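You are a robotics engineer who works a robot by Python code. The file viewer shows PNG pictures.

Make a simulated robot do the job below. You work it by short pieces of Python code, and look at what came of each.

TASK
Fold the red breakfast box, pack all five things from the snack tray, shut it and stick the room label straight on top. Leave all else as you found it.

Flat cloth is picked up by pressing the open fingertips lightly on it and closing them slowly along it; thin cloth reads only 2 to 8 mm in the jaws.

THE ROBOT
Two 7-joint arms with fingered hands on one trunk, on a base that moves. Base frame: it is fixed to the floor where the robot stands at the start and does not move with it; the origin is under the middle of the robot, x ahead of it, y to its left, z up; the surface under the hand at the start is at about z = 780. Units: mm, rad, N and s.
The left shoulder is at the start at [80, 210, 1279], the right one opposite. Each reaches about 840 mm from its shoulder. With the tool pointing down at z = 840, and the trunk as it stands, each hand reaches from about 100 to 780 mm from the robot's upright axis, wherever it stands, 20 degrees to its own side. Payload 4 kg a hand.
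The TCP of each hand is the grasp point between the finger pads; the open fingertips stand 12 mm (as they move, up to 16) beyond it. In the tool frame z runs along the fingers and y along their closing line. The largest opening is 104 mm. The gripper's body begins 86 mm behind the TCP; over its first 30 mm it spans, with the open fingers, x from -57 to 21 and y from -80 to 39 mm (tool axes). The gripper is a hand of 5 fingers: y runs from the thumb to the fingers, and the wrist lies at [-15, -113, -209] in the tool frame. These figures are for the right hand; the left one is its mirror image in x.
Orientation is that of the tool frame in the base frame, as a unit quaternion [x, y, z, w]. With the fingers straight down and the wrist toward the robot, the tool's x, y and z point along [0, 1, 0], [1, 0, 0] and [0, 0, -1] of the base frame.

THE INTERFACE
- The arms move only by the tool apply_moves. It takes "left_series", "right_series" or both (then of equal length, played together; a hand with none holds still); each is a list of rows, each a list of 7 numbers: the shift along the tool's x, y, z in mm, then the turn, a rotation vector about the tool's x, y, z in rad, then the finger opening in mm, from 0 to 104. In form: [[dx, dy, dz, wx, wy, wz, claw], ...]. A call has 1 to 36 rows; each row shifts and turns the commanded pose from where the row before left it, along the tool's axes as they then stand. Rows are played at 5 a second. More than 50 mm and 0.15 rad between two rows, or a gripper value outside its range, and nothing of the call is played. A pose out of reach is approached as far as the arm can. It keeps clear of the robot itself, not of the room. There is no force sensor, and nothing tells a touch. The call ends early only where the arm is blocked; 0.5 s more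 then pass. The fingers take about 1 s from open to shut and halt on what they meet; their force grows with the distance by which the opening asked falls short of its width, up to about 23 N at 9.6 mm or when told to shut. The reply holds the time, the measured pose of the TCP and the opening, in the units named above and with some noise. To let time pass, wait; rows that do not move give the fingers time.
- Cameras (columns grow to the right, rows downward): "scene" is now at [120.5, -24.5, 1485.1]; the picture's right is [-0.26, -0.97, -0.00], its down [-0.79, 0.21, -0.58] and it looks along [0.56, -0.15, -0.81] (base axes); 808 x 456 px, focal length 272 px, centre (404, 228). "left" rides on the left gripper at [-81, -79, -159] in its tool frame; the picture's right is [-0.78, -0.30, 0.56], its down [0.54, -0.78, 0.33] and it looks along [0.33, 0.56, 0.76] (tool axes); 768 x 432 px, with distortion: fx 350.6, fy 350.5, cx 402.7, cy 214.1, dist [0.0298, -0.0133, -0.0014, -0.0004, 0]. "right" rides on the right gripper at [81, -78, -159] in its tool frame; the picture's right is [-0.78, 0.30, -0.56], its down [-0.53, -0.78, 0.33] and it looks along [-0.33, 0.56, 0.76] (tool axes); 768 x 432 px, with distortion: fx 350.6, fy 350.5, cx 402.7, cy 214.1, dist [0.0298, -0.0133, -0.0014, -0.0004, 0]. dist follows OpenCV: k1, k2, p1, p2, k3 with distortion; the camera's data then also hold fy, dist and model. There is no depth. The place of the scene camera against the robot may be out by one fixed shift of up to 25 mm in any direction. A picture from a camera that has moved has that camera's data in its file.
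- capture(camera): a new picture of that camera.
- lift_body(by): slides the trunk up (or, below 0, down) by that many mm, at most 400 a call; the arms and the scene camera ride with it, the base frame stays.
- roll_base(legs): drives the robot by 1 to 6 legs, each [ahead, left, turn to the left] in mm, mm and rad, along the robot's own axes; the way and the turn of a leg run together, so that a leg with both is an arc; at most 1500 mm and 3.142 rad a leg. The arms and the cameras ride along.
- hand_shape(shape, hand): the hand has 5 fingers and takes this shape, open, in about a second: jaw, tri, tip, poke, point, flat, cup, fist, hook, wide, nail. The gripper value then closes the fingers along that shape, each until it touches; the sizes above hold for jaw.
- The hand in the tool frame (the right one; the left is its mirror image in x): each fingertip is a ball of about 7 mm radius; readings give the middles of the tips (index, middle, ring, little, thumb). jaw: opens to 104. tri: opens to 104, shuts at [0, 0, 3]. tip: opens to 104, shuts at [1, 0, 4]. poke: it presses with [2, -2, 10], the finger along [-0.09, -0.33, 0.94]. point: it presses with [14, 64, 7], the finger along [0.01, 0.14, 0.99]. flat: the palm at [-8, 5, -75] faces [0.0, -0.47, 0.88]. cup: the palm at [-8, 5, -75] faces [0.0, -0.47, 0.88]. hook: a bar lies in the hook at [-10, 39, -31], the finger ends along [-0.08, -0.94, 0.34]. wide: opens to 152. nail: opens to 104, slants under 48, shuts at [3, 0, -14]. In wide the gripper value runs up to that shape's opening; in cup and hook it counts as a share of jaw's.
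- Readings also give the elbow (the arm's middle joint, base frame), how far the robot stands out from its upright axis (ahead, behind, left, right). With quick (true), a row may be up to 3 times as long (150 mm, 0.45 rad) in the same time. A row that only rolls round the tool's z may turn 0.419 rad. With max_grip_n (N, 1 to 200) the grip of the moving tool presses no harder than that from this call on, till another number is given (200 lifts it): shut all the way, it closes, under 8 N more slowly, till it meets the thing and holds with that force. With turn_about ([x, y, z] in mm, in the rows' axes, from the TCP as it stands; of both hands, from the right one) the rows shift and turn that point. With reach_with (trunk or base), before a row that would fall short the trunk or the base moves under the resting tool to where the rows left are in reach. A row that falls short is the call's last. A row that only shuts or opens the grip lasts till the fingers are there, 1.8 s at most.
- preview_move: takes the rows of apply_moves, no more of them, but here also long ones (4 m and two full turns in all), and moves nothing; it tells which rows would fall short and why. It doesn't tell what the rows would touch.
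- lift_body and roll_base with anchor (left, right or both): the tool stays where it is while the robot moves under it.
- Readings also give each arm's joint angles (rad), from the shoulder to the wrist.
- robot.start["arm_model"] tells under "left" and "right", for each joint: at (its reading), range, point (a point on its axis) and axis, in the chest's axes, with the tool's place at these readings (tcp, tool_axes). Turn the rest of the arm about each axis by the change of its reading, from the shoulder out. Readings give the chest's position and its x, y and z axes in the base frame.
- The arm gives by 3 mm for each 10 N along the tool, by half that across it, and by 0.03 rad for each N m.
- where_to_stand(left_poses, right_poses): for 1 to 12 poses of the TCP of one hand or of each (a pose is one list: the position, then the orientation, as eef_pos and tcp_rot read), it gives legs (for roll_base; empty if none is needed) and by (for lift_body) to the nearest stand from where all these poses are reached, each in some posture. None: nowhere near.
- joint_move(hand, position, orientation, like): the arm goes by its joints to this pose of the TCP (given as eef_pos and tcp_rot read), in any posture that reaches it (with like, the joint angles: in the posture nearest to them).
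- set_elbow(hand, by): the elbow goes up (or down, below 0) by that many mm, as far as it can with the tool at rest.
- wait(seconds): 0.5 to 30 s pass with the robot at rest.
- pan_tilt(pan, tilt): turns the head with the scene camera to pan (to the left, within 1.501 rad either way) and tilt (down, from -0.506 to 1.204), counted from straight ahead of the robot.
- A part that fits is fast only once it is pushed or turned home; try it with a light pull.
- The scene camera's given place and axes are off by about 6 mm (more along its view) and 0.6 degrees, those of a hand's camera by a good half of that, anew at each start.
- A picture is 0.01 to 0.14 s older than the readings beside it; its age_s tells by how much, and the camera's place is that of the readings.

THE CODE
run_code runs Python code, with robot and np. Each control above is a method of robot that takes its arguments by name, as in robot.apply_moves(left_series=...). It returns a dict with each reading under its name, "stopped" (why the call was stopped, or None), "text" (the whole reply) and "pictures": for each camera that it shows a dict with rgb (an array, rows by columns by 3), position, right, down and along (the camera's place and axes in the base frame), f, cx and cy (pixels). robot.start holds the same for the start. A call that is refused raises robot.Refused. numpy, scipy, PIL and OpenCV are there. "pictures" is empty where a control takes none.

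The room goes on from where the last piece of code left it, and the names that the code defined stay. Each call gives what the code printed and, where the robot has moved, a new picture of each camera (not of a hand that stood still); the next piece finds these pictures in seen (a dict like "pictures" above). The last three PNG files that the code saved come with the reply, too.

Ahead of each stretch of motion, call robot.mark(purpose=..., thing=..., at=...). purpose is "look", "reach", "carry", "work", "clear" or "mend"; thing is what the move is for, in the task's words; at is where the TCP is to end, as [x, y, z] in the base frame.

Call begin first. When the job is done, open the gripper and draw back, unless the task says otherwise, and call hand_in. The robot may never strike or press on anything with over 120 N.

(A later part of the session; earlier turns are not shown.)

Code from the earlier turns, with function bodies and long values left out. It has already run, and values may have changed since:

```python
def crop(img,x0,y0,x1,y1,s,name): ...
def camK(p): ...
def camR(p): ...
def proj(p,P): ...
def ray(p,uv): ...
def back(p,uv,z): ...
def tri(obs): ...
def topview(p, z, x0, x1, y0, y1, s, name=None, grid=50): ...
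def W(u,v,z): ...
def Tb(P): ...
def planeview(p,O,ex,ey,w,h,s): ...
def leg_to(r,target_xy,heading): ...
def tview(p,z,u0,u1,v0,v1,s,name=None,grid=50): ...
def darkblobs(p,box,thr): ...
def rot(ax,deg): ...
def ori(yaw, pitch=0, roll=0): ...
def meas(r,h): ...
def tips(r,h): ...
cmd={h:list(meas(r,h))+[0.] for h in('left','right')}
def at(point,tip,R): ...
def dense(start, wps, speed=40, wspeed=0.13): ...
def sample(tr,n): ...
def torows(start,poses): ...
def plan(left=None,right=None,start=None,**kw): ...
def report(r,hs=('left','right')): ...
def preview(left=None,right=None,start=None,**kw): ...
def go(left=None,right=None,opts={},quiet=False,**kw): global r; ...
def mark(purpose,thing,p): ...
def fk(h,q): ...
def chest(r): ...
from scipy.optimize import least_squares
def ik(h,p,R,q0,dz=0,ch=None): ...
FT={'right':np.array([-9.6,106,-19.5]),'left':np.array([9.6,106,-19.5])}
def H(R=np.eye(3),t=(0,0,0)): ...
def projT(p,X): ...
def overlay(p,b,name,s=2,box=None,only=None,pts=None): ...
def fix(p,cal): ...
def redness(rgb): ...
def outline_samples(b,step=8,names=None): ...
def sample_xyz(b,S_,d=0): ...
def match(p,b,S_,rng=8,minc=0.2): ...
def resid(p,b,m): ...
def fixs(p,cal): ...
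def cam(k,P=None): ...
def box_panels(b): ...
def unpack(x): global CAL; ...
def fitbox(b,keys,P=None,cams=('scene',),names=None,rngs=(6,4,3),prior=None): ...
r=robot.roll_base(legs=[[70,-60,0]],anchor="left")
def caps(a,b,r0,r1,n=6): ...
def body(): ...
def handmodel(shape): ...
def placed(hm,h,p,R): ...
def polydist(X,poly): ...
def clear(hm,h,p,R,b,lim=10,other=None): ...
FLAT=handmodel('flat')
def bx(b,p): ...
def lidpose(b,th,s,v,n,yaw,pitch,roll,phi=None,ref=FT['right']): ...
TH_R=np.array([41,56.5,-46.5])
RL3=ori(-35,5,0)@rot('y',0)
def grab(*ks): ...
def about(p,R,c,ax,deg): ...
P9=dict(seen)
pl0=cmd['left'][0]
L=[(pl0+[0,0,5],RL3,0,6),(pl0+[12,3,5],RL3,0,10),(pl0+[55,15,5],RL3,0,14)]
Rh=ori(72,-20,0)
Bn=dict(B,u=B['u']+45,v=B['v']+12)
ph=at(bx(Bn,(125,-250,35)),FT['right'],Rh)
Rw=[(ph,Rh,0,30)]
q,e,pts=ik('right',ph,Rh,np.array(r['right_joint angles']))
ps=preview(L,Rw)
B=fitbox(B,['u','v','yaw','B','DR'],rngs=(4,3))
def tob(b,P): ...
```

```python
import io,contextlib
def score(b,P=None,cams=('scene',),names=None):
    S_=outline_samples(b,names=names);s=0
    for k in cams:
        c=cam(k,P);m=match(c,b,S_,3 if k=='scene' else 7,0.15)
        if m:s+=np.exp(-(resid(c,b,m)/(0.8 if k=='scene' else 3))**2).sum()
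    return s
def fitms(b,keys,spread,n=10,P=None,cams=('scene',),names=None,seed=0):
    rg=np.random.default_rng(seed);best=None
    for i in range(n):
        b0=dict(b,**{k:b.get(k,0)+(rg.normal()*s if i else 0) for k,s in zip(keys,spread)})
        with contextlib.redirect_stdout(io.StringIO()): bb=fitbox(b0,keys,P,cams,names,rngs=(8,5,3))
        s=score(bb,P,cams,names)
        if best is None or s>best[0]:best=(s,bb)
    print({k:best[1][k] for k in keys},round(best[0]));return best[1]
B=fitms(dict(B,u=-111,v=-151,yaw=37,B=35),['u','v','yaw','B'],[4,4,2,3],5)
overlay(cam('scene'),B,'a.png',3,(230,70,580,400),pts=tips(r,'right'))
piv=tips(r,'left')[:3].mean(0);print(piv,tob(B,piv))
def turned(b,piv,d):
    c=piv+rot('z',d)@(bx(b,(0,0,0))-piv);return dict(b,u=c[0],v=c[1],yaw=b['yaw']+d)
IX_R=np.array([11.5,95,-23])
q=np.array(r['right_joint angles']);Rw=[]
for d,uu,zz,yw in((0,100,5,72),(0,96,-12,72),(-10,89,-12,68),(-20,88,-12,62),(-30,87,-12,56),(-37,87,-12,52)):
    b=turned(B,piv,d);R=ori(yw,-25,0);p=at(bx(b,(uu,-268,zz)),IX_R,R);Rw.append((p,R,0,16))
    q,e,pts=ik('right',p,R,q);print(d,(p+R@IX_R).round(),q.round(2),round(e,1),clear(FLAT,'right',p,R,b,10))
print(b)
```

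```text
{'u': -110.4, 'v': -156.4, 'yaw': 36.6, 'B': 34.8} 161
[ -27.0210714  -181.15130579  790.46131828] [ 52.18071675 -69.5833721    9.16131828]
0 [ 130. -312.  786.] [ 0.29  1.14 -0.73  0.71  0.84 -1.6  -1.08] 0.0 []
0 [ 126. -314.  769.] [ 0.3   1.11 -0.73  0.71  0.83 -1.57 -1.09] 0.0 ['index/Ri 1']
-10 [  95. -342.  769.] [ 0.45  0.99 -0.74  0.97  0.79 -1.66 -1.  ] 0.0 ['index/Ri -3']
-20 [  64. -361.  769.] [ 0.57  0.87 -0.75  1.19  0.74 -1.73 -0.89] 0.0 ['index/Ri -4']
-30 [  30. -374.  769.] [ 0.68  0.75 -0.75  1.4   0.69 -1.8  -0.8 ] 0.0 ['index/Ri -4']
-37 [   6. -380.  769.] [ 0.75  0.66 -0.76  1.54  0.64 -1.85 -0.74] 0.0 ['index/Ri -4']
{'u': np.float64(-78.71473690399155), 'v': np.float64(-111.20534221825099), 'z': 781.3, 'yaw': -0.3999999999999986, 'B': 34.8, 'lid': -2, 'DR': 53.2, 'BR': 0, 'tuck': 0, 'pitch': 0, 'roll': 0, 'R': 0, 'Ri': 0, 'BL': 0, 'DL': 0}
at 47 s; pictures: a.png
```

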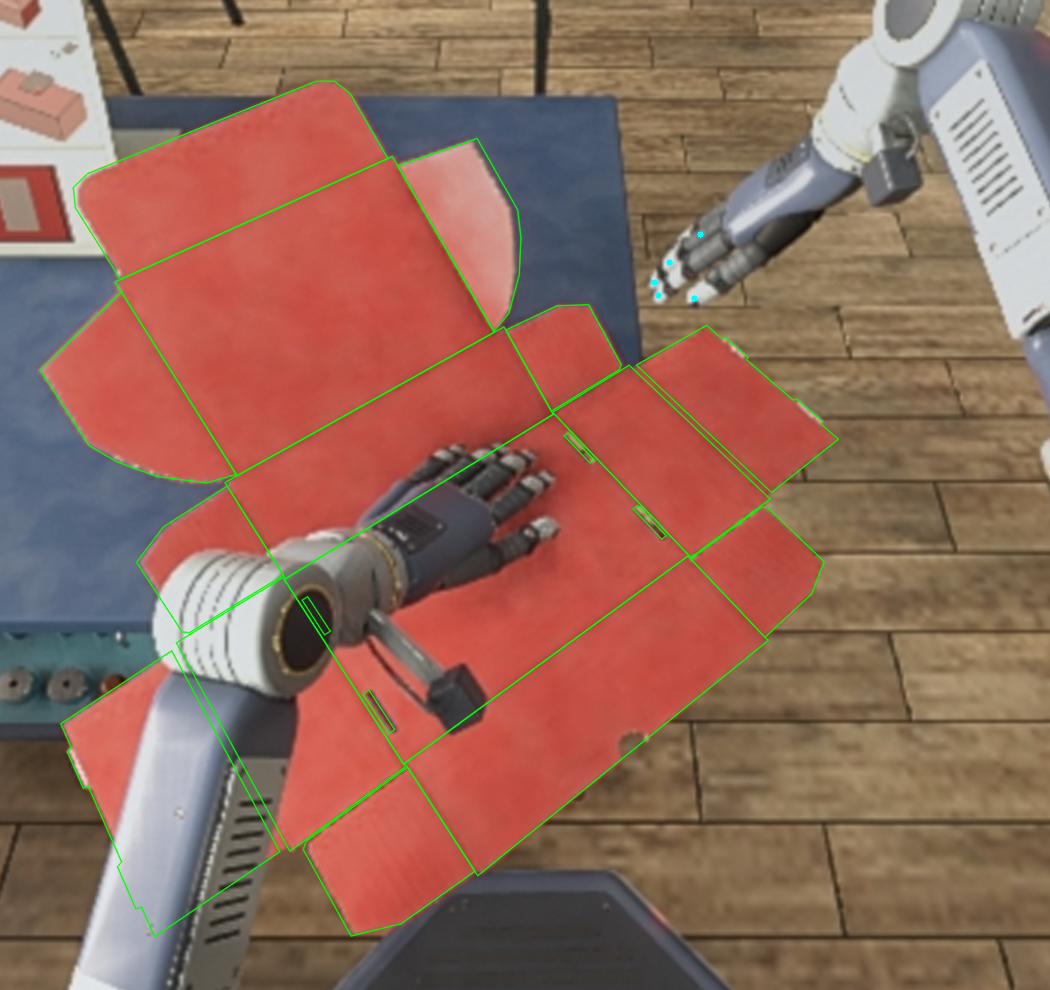

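```python
Rw=[]
for d,uu,zz,yw in((0,101,5,72),(0,98,-13,72),(-10,91,-13,70),(-20,90,-13,66),(-30,89,-13,62),(-36,89,-13,60)):
    b=turned(B,piv,d);R=ori(yw,-25,0);p=at(bx(b,(uu,-264 if d==0 else -258,zz)),IX_R,R);Rw.append((p,R,0,18))
pl0=cmd['left'][0]
L=[(pl0+[0,0,8],RL3,0,4),(pl0+[0,0,8],RL3,0,4,8)]
mark("work","red breakfast box",Rw[-1][0])
go(L,Rw);
```

```text
rows 11
t 50.4 stopped None
left tcp [-110.8 -133.8  760.8] err [2.  1.8 7.5] roterr [-1.2 -1.6  0.5] gap 96.0 q [0.344, -0.169, -0.602, 2.049, 0.185, -1.194, -0.394] elbow [-488.   19.  837.]
   tips [[-41.6, -196.1, 796.2], [-20.2, -184.0, 792.5], [-15.0, -160.6, 796.2], [-20.5, -129.3, 806.1], [-92.5, -195.4, 813.8]]
   tool [[-12.2, 95.9, -23.9], [9.9, 106.2, -19.0], [32.1, 97.7, -23.8], [54.8, 76.8, -36.3], [-40.5, 56.0, -46.5]]
right tcp [ -26.3 -456.6  788.3] err [-0.2  1.3  0.7] roterr [-0.1  0.2 -0.2] gap 96.1 q [0.714, 0.721, -0.784, 1.466, 0.696, -1.833, -0.836] elbow [-287. -528.  897.]
   tips [[13.4, -367.0, 768.5], [35.4, -370.9, 761.0], [50.6, -388.1, 767.9], [60.5, -414.2, 787.0], [-25.7, -374.5, 806.8]]
   tool [[10.7, 96.7, -23.5], [-10.3, 106.8, -20.1], [-32.1, 97.3, -23.2], [-53.7, 73.2, -33.1], [40.8, 56.7, -47.0]]
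at 50 s; pictures: scene, right, left
```

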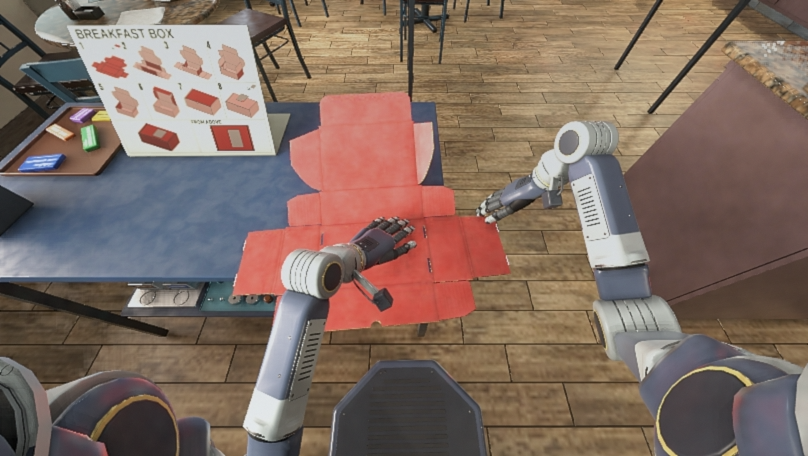

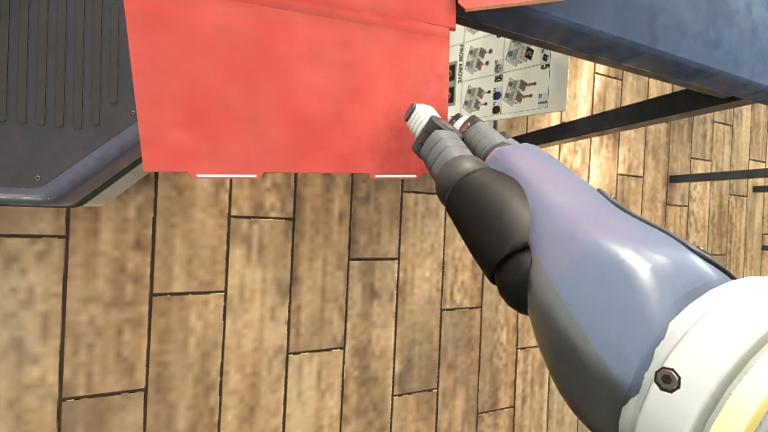

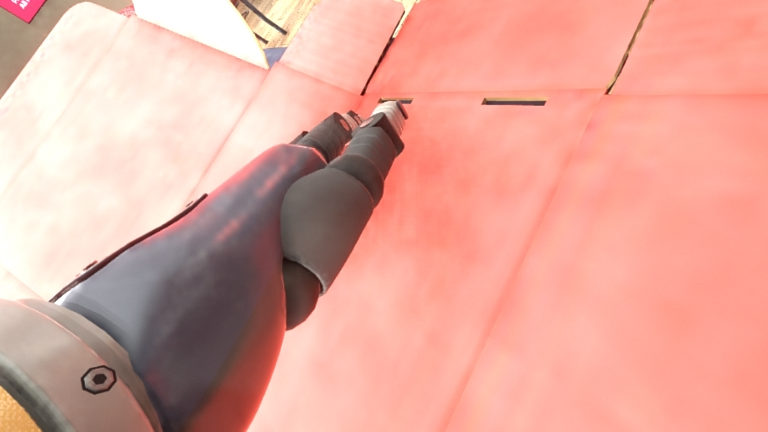

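```python
B=fitms(b,['u','v','yaw','B'],[8,8,3,3],6)
overlay(cam('scene'),B,'a.png',3,(230,70,580,400),pts=tips(r,'right'))
print(tob(B,tips(r,'left')).round(),tob(B,tips(r,'right')).round())
```

```text
{'u': -91.6, 'v': -113.3, 'yaw': 4.4, 'B': 31.7} 153
[[ 43. -86.  15.]
 [ 66. -76.  11.]
 [ 73. -53.  15.]
 [ 70. -21.  25.]
 [ -7. -82.  32.]] [[  85. -261.  -13.]
 [ 107. -267.  -20.]
 [ 121. -285.  -13.]
 [ 129. -312.    6.]
 [  46. -265.   25.]]
at 50 s; pictures: a.png
```

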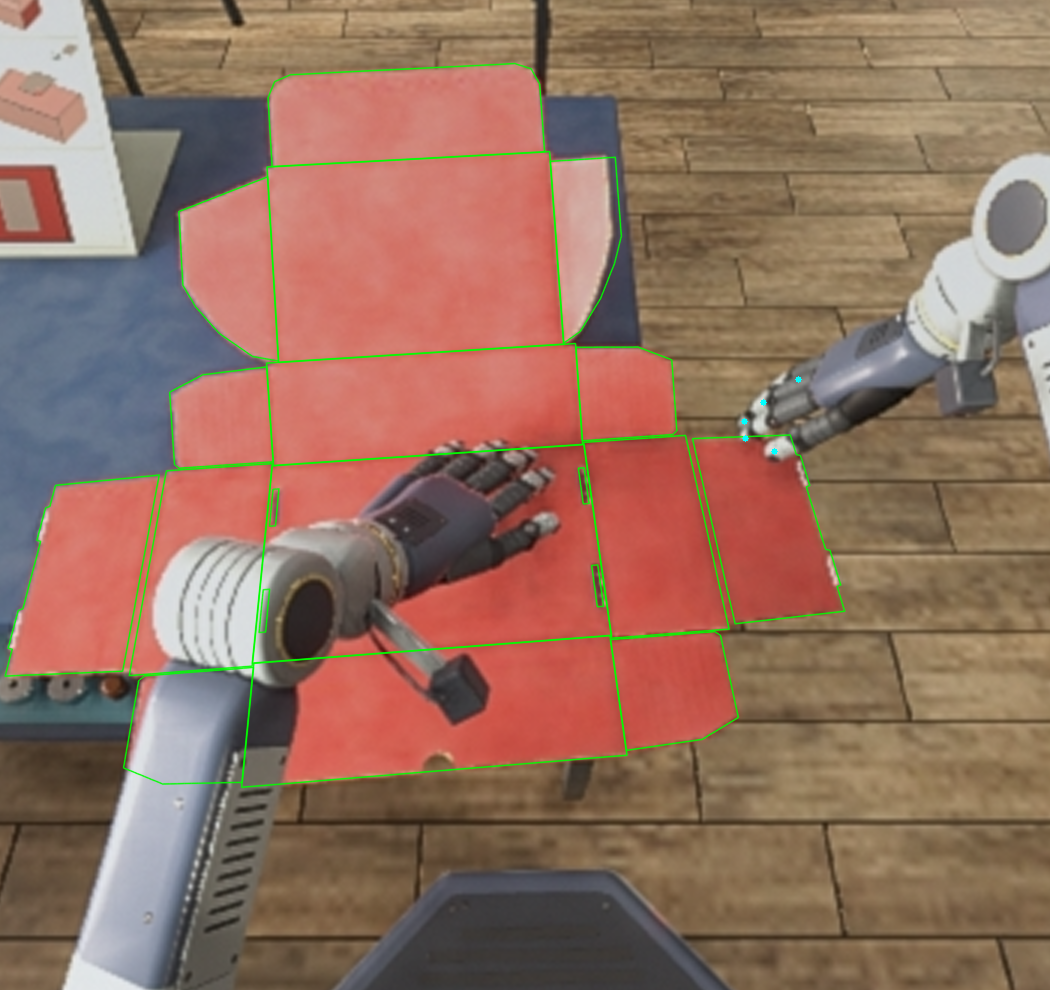

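```python
b9=dict(u=-135,v=-158,z=783,yaw=30.5,pitch=-3,roll=0,B=110,lid=0,DR=120,BR=0)
b9=fitms(b9,['u','v','yaw','pitch','roll','z'],[3,3,1,1,1,2],3,P=P9,names=['L','Li','R','Ri','F','FR'])
sc=cam('scene',P9)
# marked points in the scene picture: tuck top corners, flap corner
def pt(b,n,i): return box_panels(b)[n][i]
obs=[('DR',5,(230+862/4,130+424/4)),('DR',6,(230+885/4,130+255/4)),('DL',5,(230+158/4,130+614/4))]
def f(x):
    b=dict(b9,B=x[0],lid=x[1],DR=x[2]);return np.r_[np.concatenate([projT(sc,pt(b,n,i))[0]-np.array(uv)+.5 for n,i,uv in obs]),x[1]*0.2]
s=least_squares(f,[110,0,120]);print(s.x,s.fun.round(1));b9.update(B=s.x[0],lid=s.x[1],DR=s.x[2])
overlay(sc,b9,'a.png',4,(230,130,580,420))
overlay(cam('right',P9),b9,'b.png',2)
overlay(cam('left',P9),b9,'c.png',2)
```

```text
{'u': -134.2, 'v': -157.4, 'yaw': 30.9, 'pitch': -2.4, 'roll': -1.0, 'z': 781.0} 52
[108.53864222   7.55160048 124.47708076] [-0.   0.4  3.8 -3.8  1.9  0.4  1.5]
at 50 s; pictures: a.png, b.png, c.png
```

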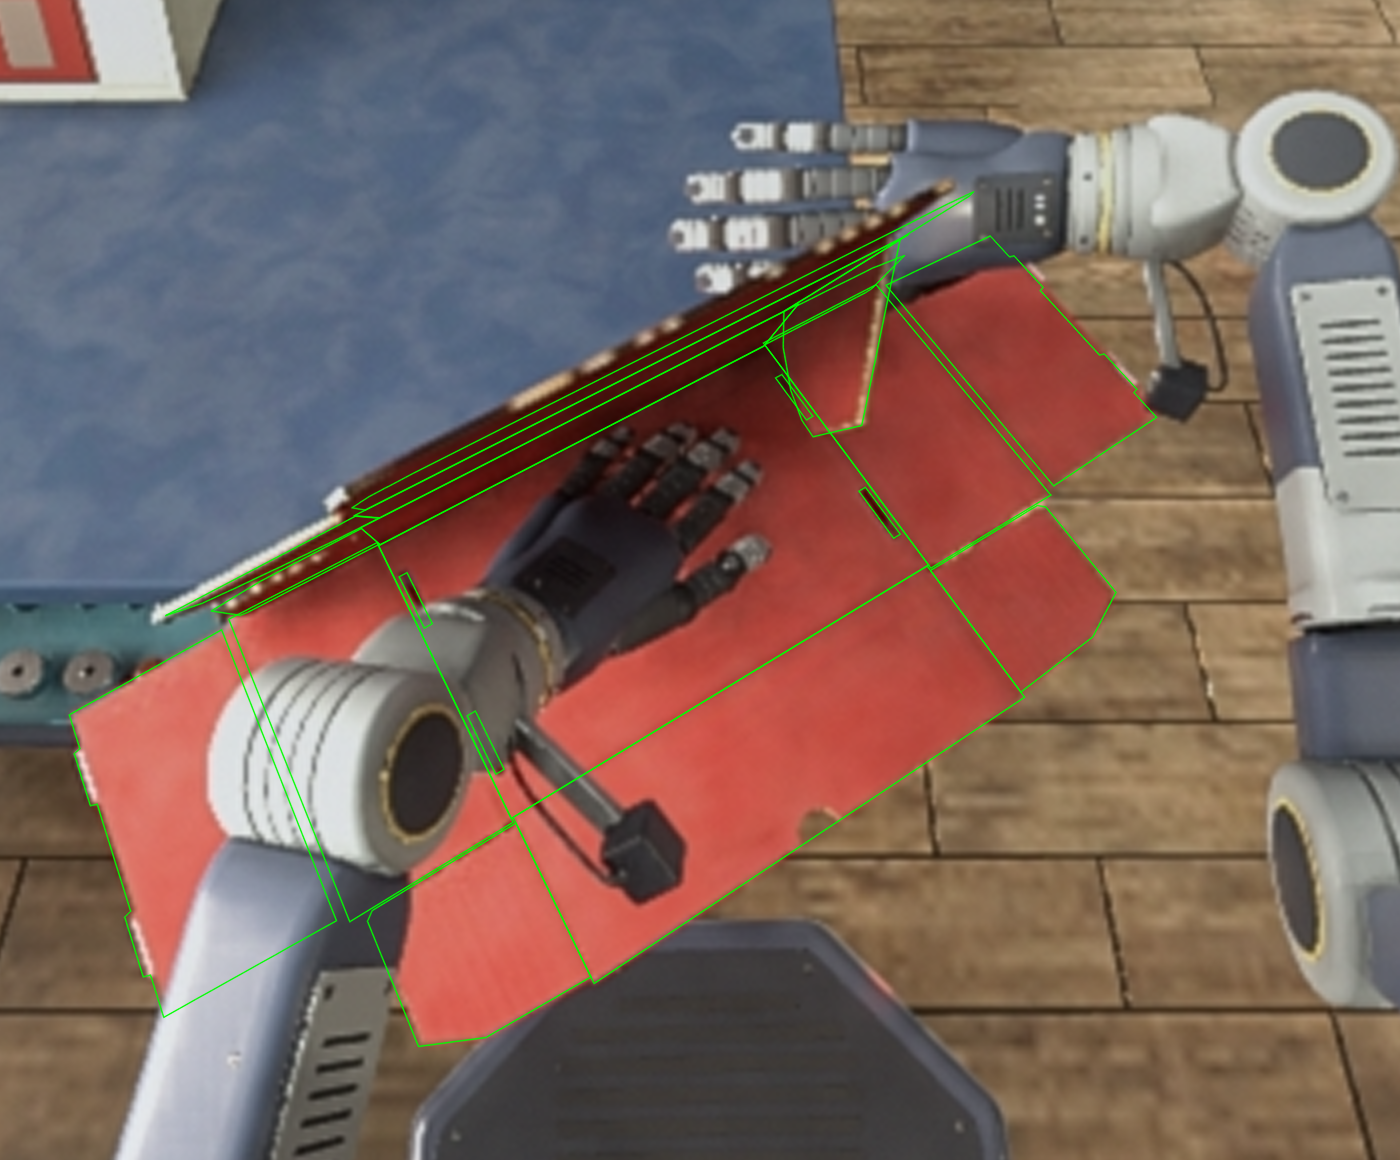

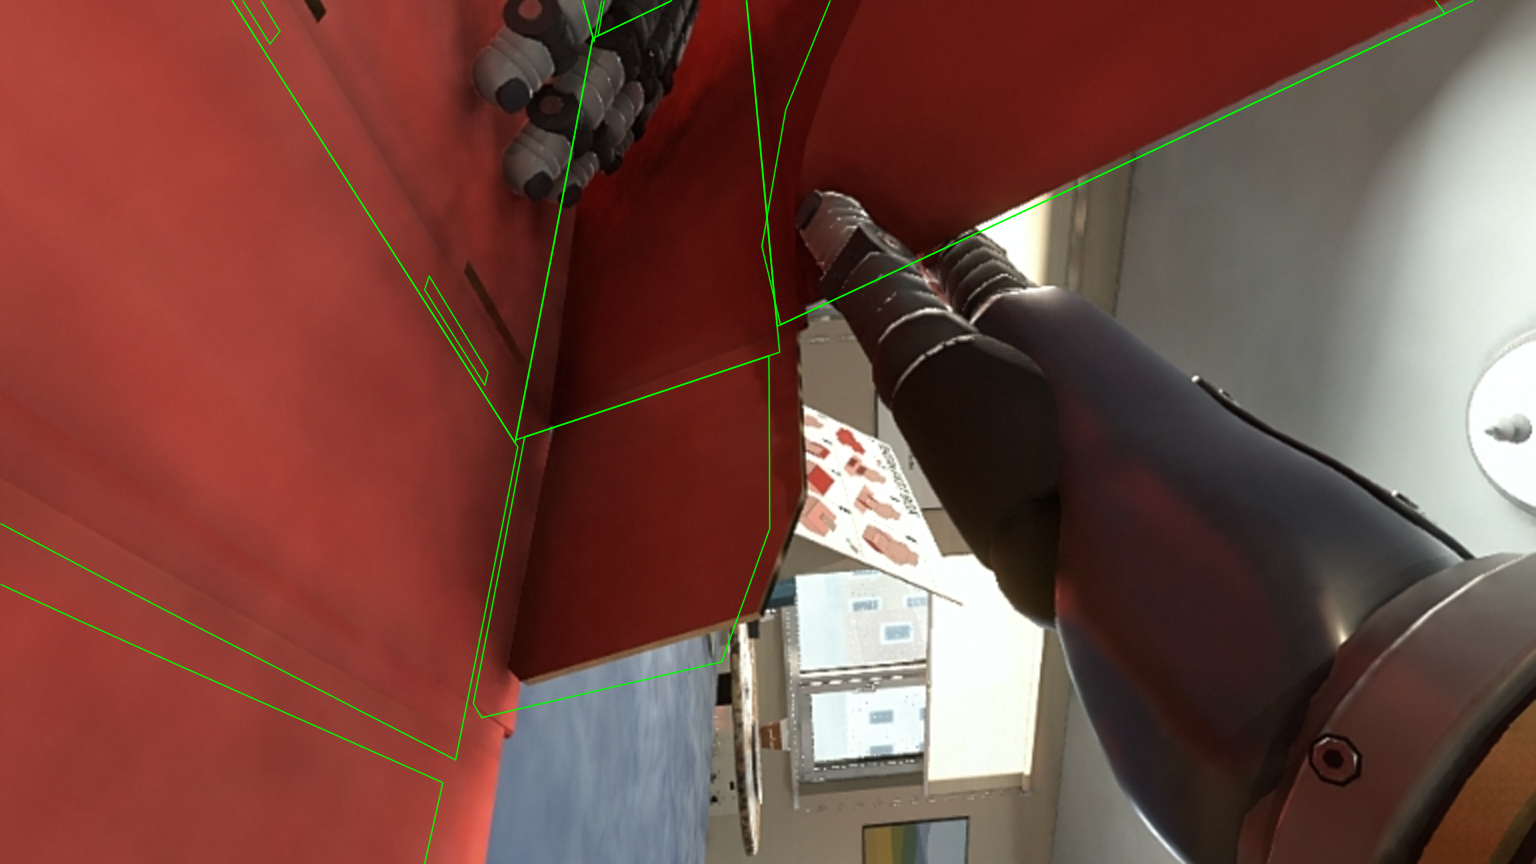

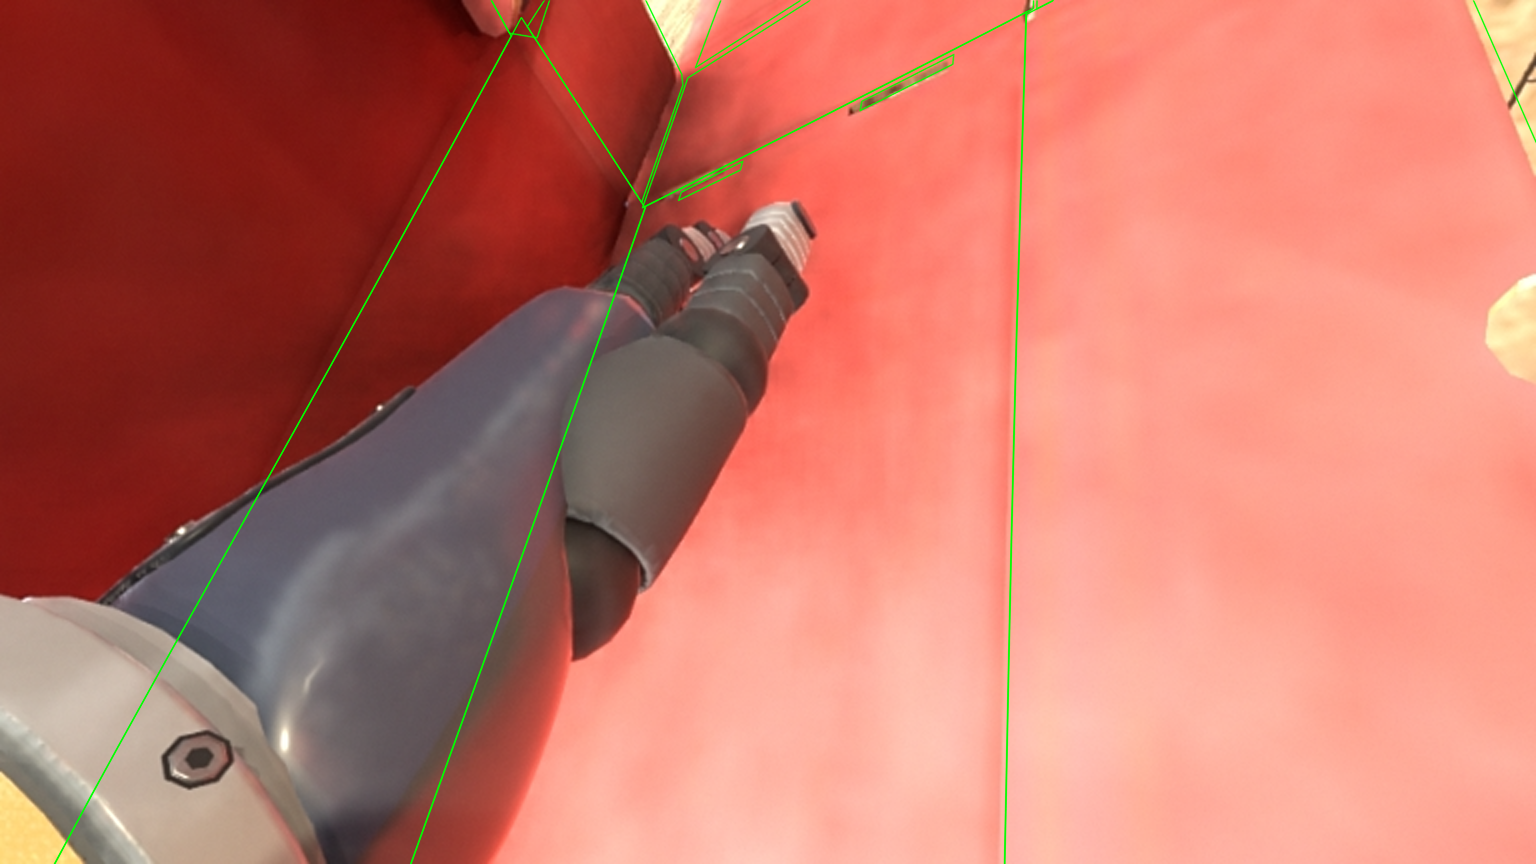

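```python
pl0=cmd['left'][0];pr0,Rq=cmd['right'][:2]
L=[(pl0+[0,0,-7],RL3,0,5),(pl0+[12,0,-7],RL3,0,10),(pl0+[58,4,-7],RL3,0,14)]
Rw=[(pr0,Rq,0,5,1.4),(pr0+[6,0,0],Rq,0,10,1.2),(pr0+[38,2,0],Rq,0,14,3.3)]
mark("work","red breakfast box",L[-1][0])
go(L,Rw);
```

```text
rows 6
t 52.1 stopped None
left tcp [ -54.6 -130.5  756.2] err [0.1 1.1 9.9] roterr [-1.2 -1.9  0.4] gap 96.0 q [0.342, 0.051, -0.604, 1.876, 0.281, -1.183, -0.342] elbow [-426.   33.  831.]
   tips [[14.2, -192.9, 792.0], [35.8, -179.2, 789.6], [41.0, -156.3, 792.4], [35.4, -126.2, 802.0], [-36.8, -192.1, 809.3]]
   tool [[-12.2, 95.9, -23.9], [11.4, 105.5, -20.2], [33.2, 97.2, -24.1], [54.8, 76.8, -36.3], [-40.5, 56.0, -46.5]]
right tcp [  11.2 -455.6  788.9] err [-0.6  0.3  1.3] roterr [ 0.2  0.3 -0.2] gap 96.1 q [0.621, 0.819, -0.752, 1.293, 0.723, -1.768, -0.85] elbow [-260. -526.  913.]
   tips [[51.0, -365.8, 769.4], [73.0, -369.7, 761.9], [88.2, -387.0, 768.6], [98.1, -413.2, 787.7], [11.9, -373.5, 807.8]]
   tool [[10.7, 96.7, -23.5], [-10.3, 106.8, -20.1], [-32.1, 97.3, -23.2], [-53.7, 73.2, -33.1], [40.8, 56.7, -47.0]]
at 52 s; pictures: scene, right, left
```

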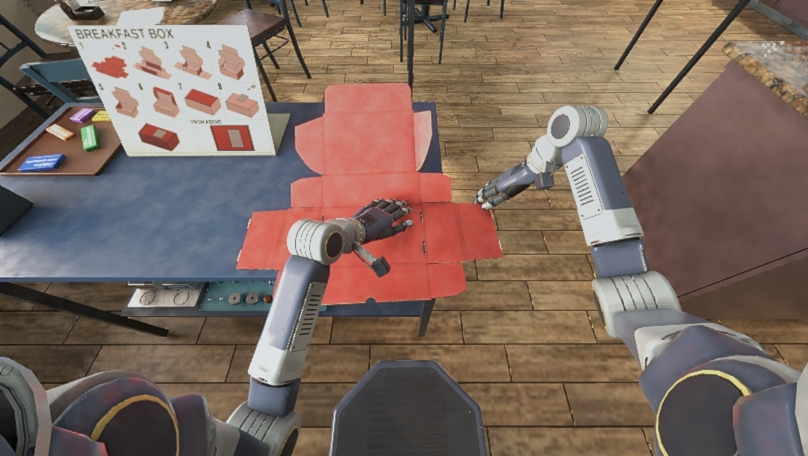

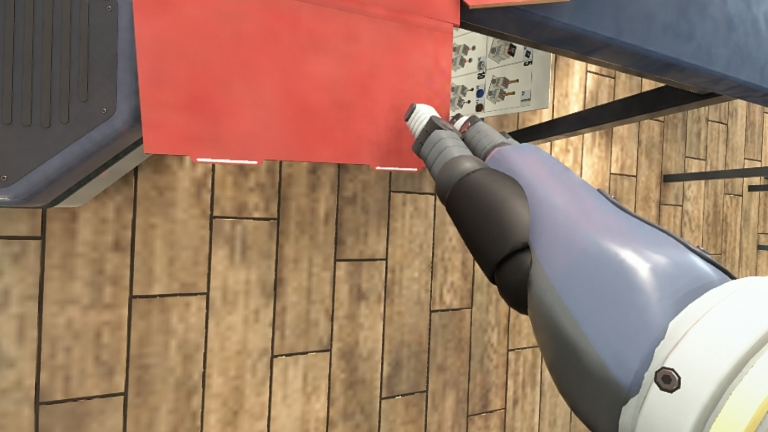

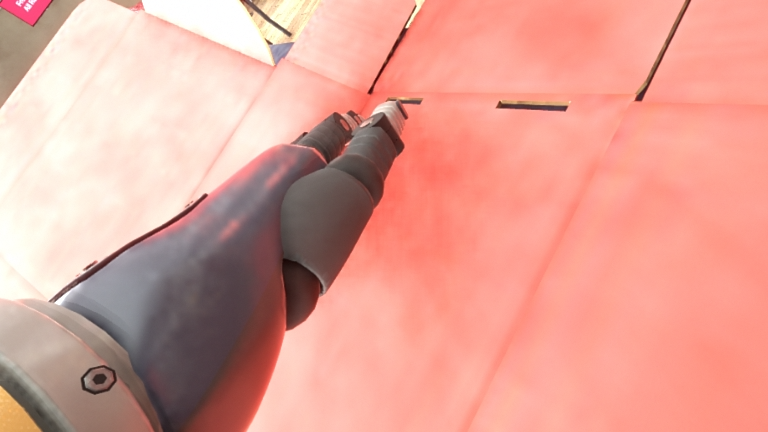

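```python
B=fitms(dict(B,u=B['u']+40,DR=58),['u','v','yaw','B'],[8,5,2,3],6)
overlay(cam('scene'),B,'a.png',3,(230,70,580,400),pts=tips(r,'right'))
print(tob(B,tips(r,'left')).round(),tob(B,tips(r,'right')).round())
```

```text
{'u': -43.8, 'v': -105.0, 'yaw': 2.6, 'B': 30.9} 151
[[ 54. -90.  11.]
 [ 76. -78.   8.]
 [ 82. -55.  11.]
 [ 78. -25.  21.]
 [  3. -87.  28.]] [[  83. -265.  -12.]
 [ 105. -270.  -19.]
 [ 119. -288.  -13.]
 [ 128. -314.    6.]
 [  43. -271.   26.]]
at 52 s; pictures: a.png
```

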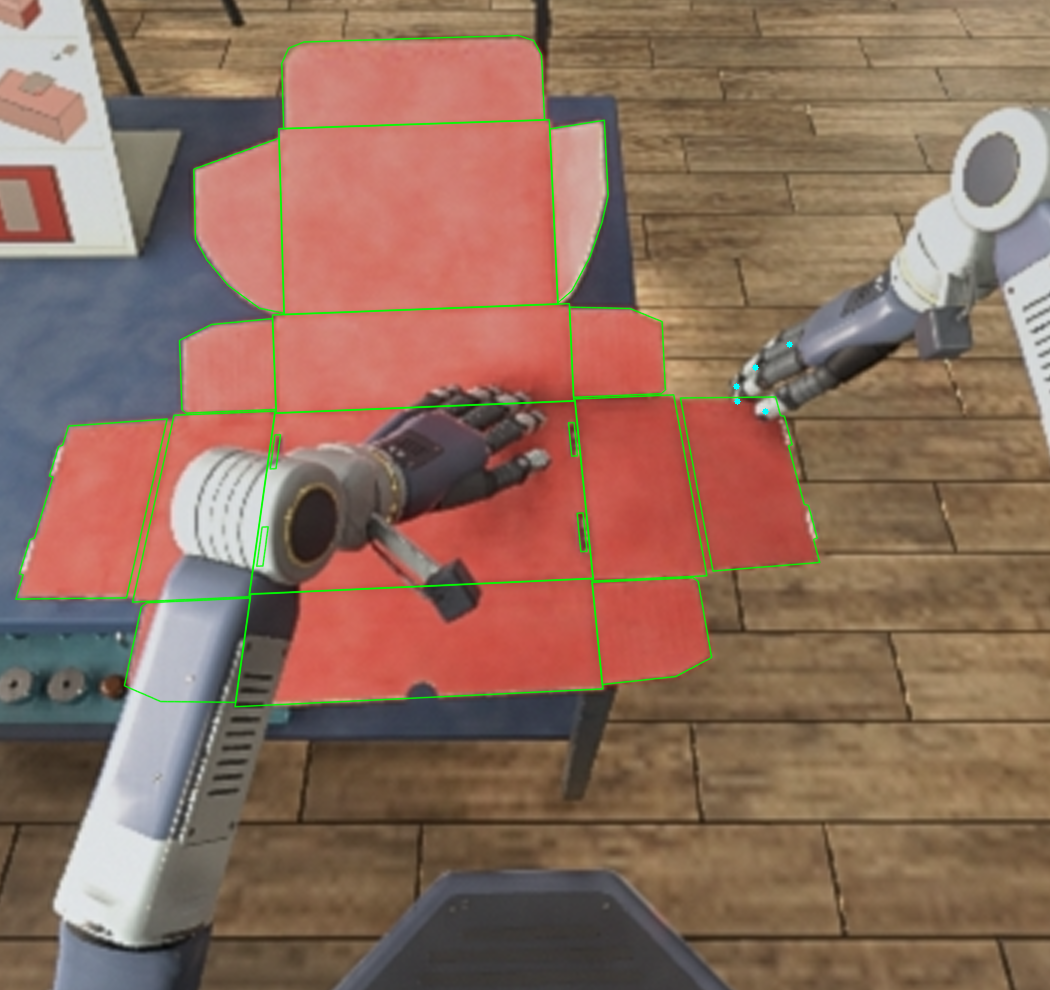

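```python
B['B']=33
RL4=ori(-40,12,0)@np.eye(3);pL4=at(bx(B,(-4,5,0))*[1,1,0]+[0,0,762+7],FT['left'],RL4)
RL4a=ori(-40,16,0);pL4a=at(bx(B,(-4,5,8)),FT['left'],RL4a);oth=placed(FLAT,'left',pL4a,RL4a)
sweep=[(33,140,-215,5,76,8,-4,12,FT['right']),(33,150,-135,-26,78,18,-6,22,FT['right']),(33,152,-20,-30,80,22,-6,24,FT['right']),
(45,152,-14,-19,82,24,-6,32,FT['right']),(60,100,-58,-12,84,25,-6,38,TH_R),(78,96,-56,-10,86,25,-6,40,TH_R),(96,94,-55,-10,88,24,-5,38,TH_R),(114,92,-55,-10,88,22,-4,30,TH_R),(130,90,-55,-10,88,20,-2,20,TH_R),(144,90,-55,-10,88,19,0,10,TH_R),(155,90,-55,-10,88,19,0,4,TH_R)]
q=np.array(r['right_joint angles'])
for w in sweep:
    p,R=lidpose(B,*w)
    for _ in range(2): q,e,pts=ik('right',p,R,q)
    bb=dict(B,B=w[0])
    print(w[:4],(p+R@FT['right']).round(),q.round(2),round(e,1),np.linalg.norm(pts[5]-pts[1]).round(),clear(FLAT,'right',p,R,bb,8,oth),'L:',[c for c in clear(FLAT,'left',pL4a,RL4a,bb,8) if 'base' not in c and 'TABLE' not in c])
print(ik('left',pL4,RL4,np.array(r['left_joint angles']))[:2],clear(FLAT,'left',pL4a,RL4a,B,25))
```

```text
(33, 140, -215, 5) [ 162. -311.  862.] [ 0.48  0.96 -0.43  0.8   1.19 -1.45 -1.65] 0.0 537.0 [] L: []
(33, 150, -135, -26) [ 183. -230.  841.] [ 0.29  0.93 -0.31  0.56  1.37 -1.23 -2.06] 0.0 566.0 [] L: []
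(33, 152, -20, -30) [ 182. -115.  839.] [ 0.06  0.95 -0.27  0.45  1.44 -1.08 -2.14] 0.0 576.0 ['thenar/B 3', 'thenar/BR 4', 'palm/lid -6', 'palm/DR -6'] L: []
(45, 152, -14, -19) [ 159. -110.  875.] [ 0.09  0.86 -0.28  0.69  1.44 -1.1  -2.16] 0.0 552.0 ['thenar/B 1', 'thenar/BR 3', 'palm/lid -13', 'palm/DR -14'] L: []
(60, 100, -58, -12) [ 141. -104.  898.] [ 0.1   0.82 -0.28  0.81  1.44 -1.12 -2.19] 0.0 535.0 ['palm/lid -6', 'palm/DR -5'] L: []
(78, 96, -56, -10) [ 108. -102.  909.] [ 0.14  0.73 -0.31  1.02  1.38 -1.15 -2.11] 0.0 504.0 ['thenar/B 8', 'thenar/lid -3', 'thenar/DR -3'] L: []
(96, 94, -55, -10) [  79. -100.  908.] [ 0.17  0.67 -0.34  1.16  1.31 -1.2  -1.98] 0.0 480.0 ['thumb/B 7', 'thenar/lid -1', 'thenar/DR -1'] L: []
(114, 92, -55, -10) [  56. -101.  893.] [ 0.2   0.61 -0.37  1.25  1.23 -1.27 -1.78] 0.0 463.0 ['thumb/B 6', 'thumb/lid 1', 'thenar/DR 2'] L: []
(130, 90, -55, -10) [  39. -102.  868.] [ 0.21  0.6  -0.39  1.26  1.18 -1.36 -1.59] 0.0 461.0 ['thumb/B 4', 'thumb/lid 1', 'thenar/DR 4'] L: []
(144, 90, -55, -10) [  24. -103.  842.] [ 0.2   0.6  -0.41  1.21  1.17 -1.44 -1.46] 0.0 471.0 ['thumb/B 4', 'thumb/lid 1', 'thenar/DR 6'] L: []
(155, 90, -55, -10) [  13. -104.  823.] [ 0.2   0.59 -0.41  1.17  1.18 -1.47 -1.42] 0.0 479.0 ['thumb/B 4', 'thenar/BR 7', 'thumb/lid 1', 'thenar/DR 5'] L: ['flange/lid 5', 'flange/DL -2']
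(array([ 0.47483521, -0.30584716, -0.19951848,  2.00381204,  0.67113054,
       -1.24355537, -1.07002058]), np.float64(0.012132679011871003)) ['index/base -2', 'thumb/F 12', 'index/TABLE 0']
at 52 s; pictures: none, as the robot has not moved
```

```python
sweep[2]=(33,154,-22,-37,80,24,-6,24,FT['right']);sweep[1]=(33,152,-135,-32,78,20,-6,22,FT['right'])
pl0=cmd['left'][0];pr0,Rq=cmd['right'][:2]
L=[(pl0+[-3,0,34],RL3,0,16),(pL4+[8,-8,42],RL4,0,30),(pL4+[0,0,22],RL4,0,14),(pL4,RL4,0,8)]
Rw=[(pr0+[25,0,55],Rq,0,25)]+[(*lidpose(B,*w),0,35) for w in sweep[:3]]
ps=preview(L,Rw)
bad=[clear(FLAT,'right',p,R,B,2) for p,R,g in ps['right']];print(bad)
if not any(bad):
    mark("reach","red breakfast box back wall",Rw[-1][0]);go(L,Rw)
```

```text
15 every row is in reach
left fingertips at the last pose, as now bent (base frame): [[381.0, -696.0, 778.0], [406.0, -694.0, 777.0], [420.0, -674.0, 779.0], [427.0, -643.0, 786.0], [334.0, -672.0, 791.0]]
right fingertips at the last pose, as now bent (base frame): [[598.0, -793.0, 823.0], [620.0, -792.0, 835.0], [632.0, -810.0, 844.0], [637.0, -842.0, 853.0], [554.0, -820.0, 810.0]]
[[], [], [], [], [], [], [], [], [], [], [], [], [], [], []]
rows 15
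t 56.3 stopped None
left tcp [-128.8  -42.5  736.5] err [1.7 1.  8.6] roterr [-1.6 -2.8  0.2] gap 0.2 q [0.611, -0.34, -0.26, 2.025, 0.726, -1.26, -1.157] elbow [-526.  -39.  853.]
   tips [[-69.1, -108.0, 788.0], [-46.8, -97.8, 789.1], [-39.4, -73.6, 787.5], [-44.4, -42.1, 792.1], [-122.9, -100.8, 795.6]]
   tool [[-11.7, 98.2, -26.9], [10.4, 108.7, -25.0], [33.7, 98.8, -25.8], [54.8, 76.8, -36.3], [-40.5, 56.0, -46.5]]
right tcp [ 199.9 -202.8  770.8] err [0.2 0.3 0.5] roterr [-0.1  0.1 -0.2] gap 96.1 q [0.038, 1.007, -0.236, 0.302, 1.494, -1.096, -2.248] elbow [-178. -407.  949.]
   tips [[169.7, -123.3, 823.7], [188.5, -115.7, 835.6], [206.6, -128.5, 844.8], [222.5, -157.2, 853.0], [135.8, -164.9, 810.2]]
   tool [[10.7, 96.7, -23.5], [-10.3, 106.8, -20.1], [-32.1, 97.3, -23.2], [-53.7, 73.2, -33.1], [40.8, 56.7, -47.0]]
at 56 s; pictures: scene, right, left
```

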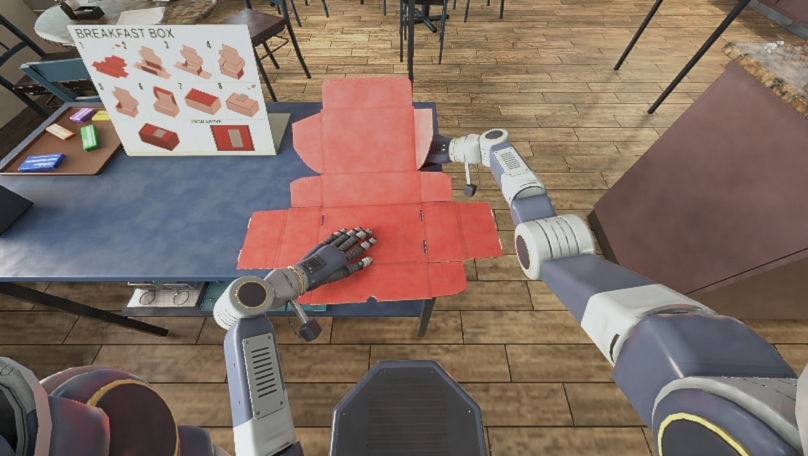

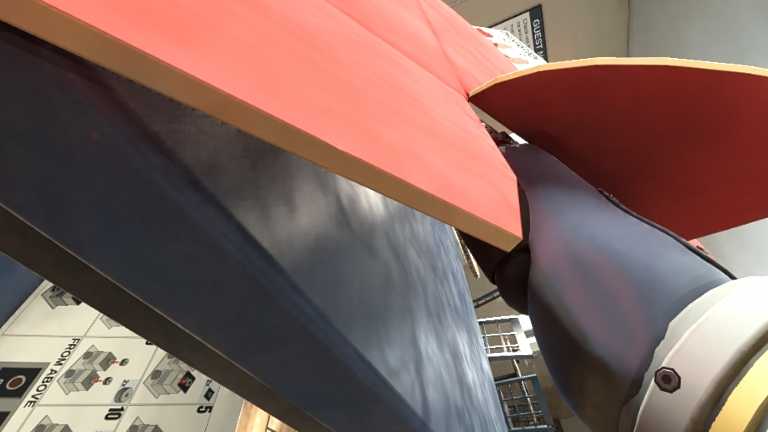

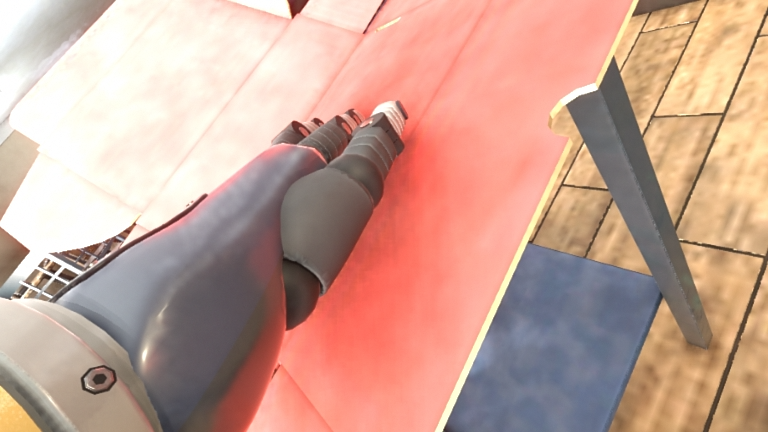

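```python
Rw=[(*lidpose(B,*w),0,22) for w in sweep[3:8]]
L=[(pL4+[0,0,-4],RL4,0,3),(pL4+[0,0,-4],RL4,0,3,7)]
mark("work","red breakfast box back wall",Rw[-1][0]);go(L,Rw);
```

```text
rows 9
t 58.6 stopped None
left tcp [-125.   -44.5  737.8] err [ 5.5 -1.  13.9] roterr [-2.3 -3.8  0.4] gap 95.9 q [0.614, -0.347, -0.253, 2.012, 0.754, -1.241, -1.185] elbow [-522.  -38.  857.]
   tips [[-67.3, -107.7, 788.5], [-43.7, -98.3, 788.5], [-38.3, -73.9, 788.2], [-41.6, -43.1, 794.9], [-119.9, -102.1, 797.7]]
   tool [[-11.4, 95.6, -24.9], [10.9, 107.3, -21.2], [33.1, 96.2, -23.9], [54.8, 76.8, -36.3], [-40.5, 56.0, -46.5]]
right tcp [  81.6 -190.   838.7] err [-0.6  0.9  0.3] roterr [-0.1  0.  -0.4] gap 96.1 q [0.227, 0.614, -0.428, 1.269, 1.248, -1.243, -1.761] elbow [-268. -440.  873.]
   tips [[39.8, -110.1, 882.2], [56.8, -99.6, 894.6], [75.3, -109.6, 906.0], [93.3, -135.7, 917.8], [13.5, -155.9, 871.4]]
   tool [[10.7, 96.7, -23.5], [-10.3, 106.8, -20.1], [-32.1, 97.3, -23.2], [-53.7, 73.2, -33.1], [38.4, 56.7, -46.7]]
at 59 s; pictures: scene, right, left
```

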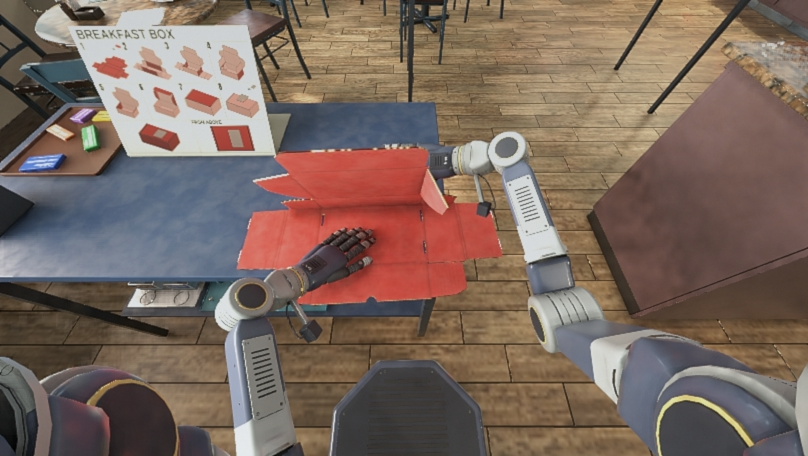

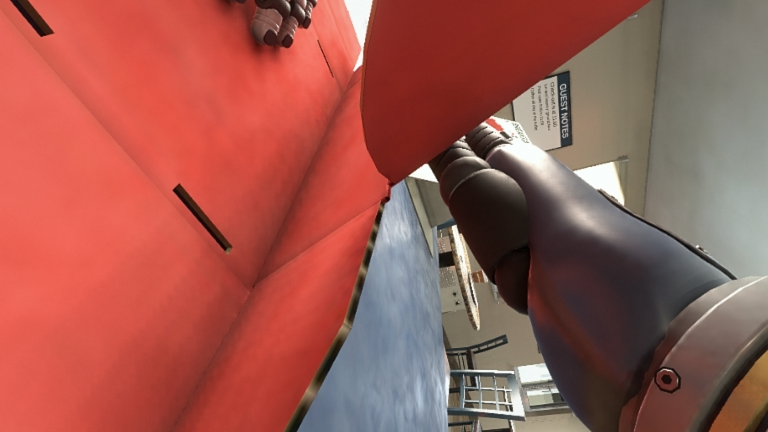

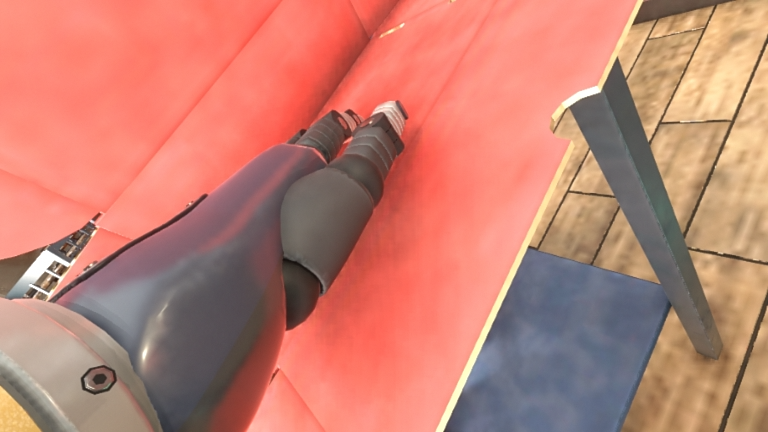

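```python
B1=fitms(dict(B,B=108,lid=0),['B','lid'],[4,3],5,names=['lid','tuck','DL','BL'])
overlay(cam('scene'),B1,'a.png',3,(230,110,580,330),pts=tips(r,'right'))
overlay(cam('right'),B1,'b.png',2);overlay(cam('left'),B1,'c.png',2)
```

```text
{'B': 127.5, 'lid': -38.2} 40
at 59 s; pictures: a.png, b.png, c.png
```

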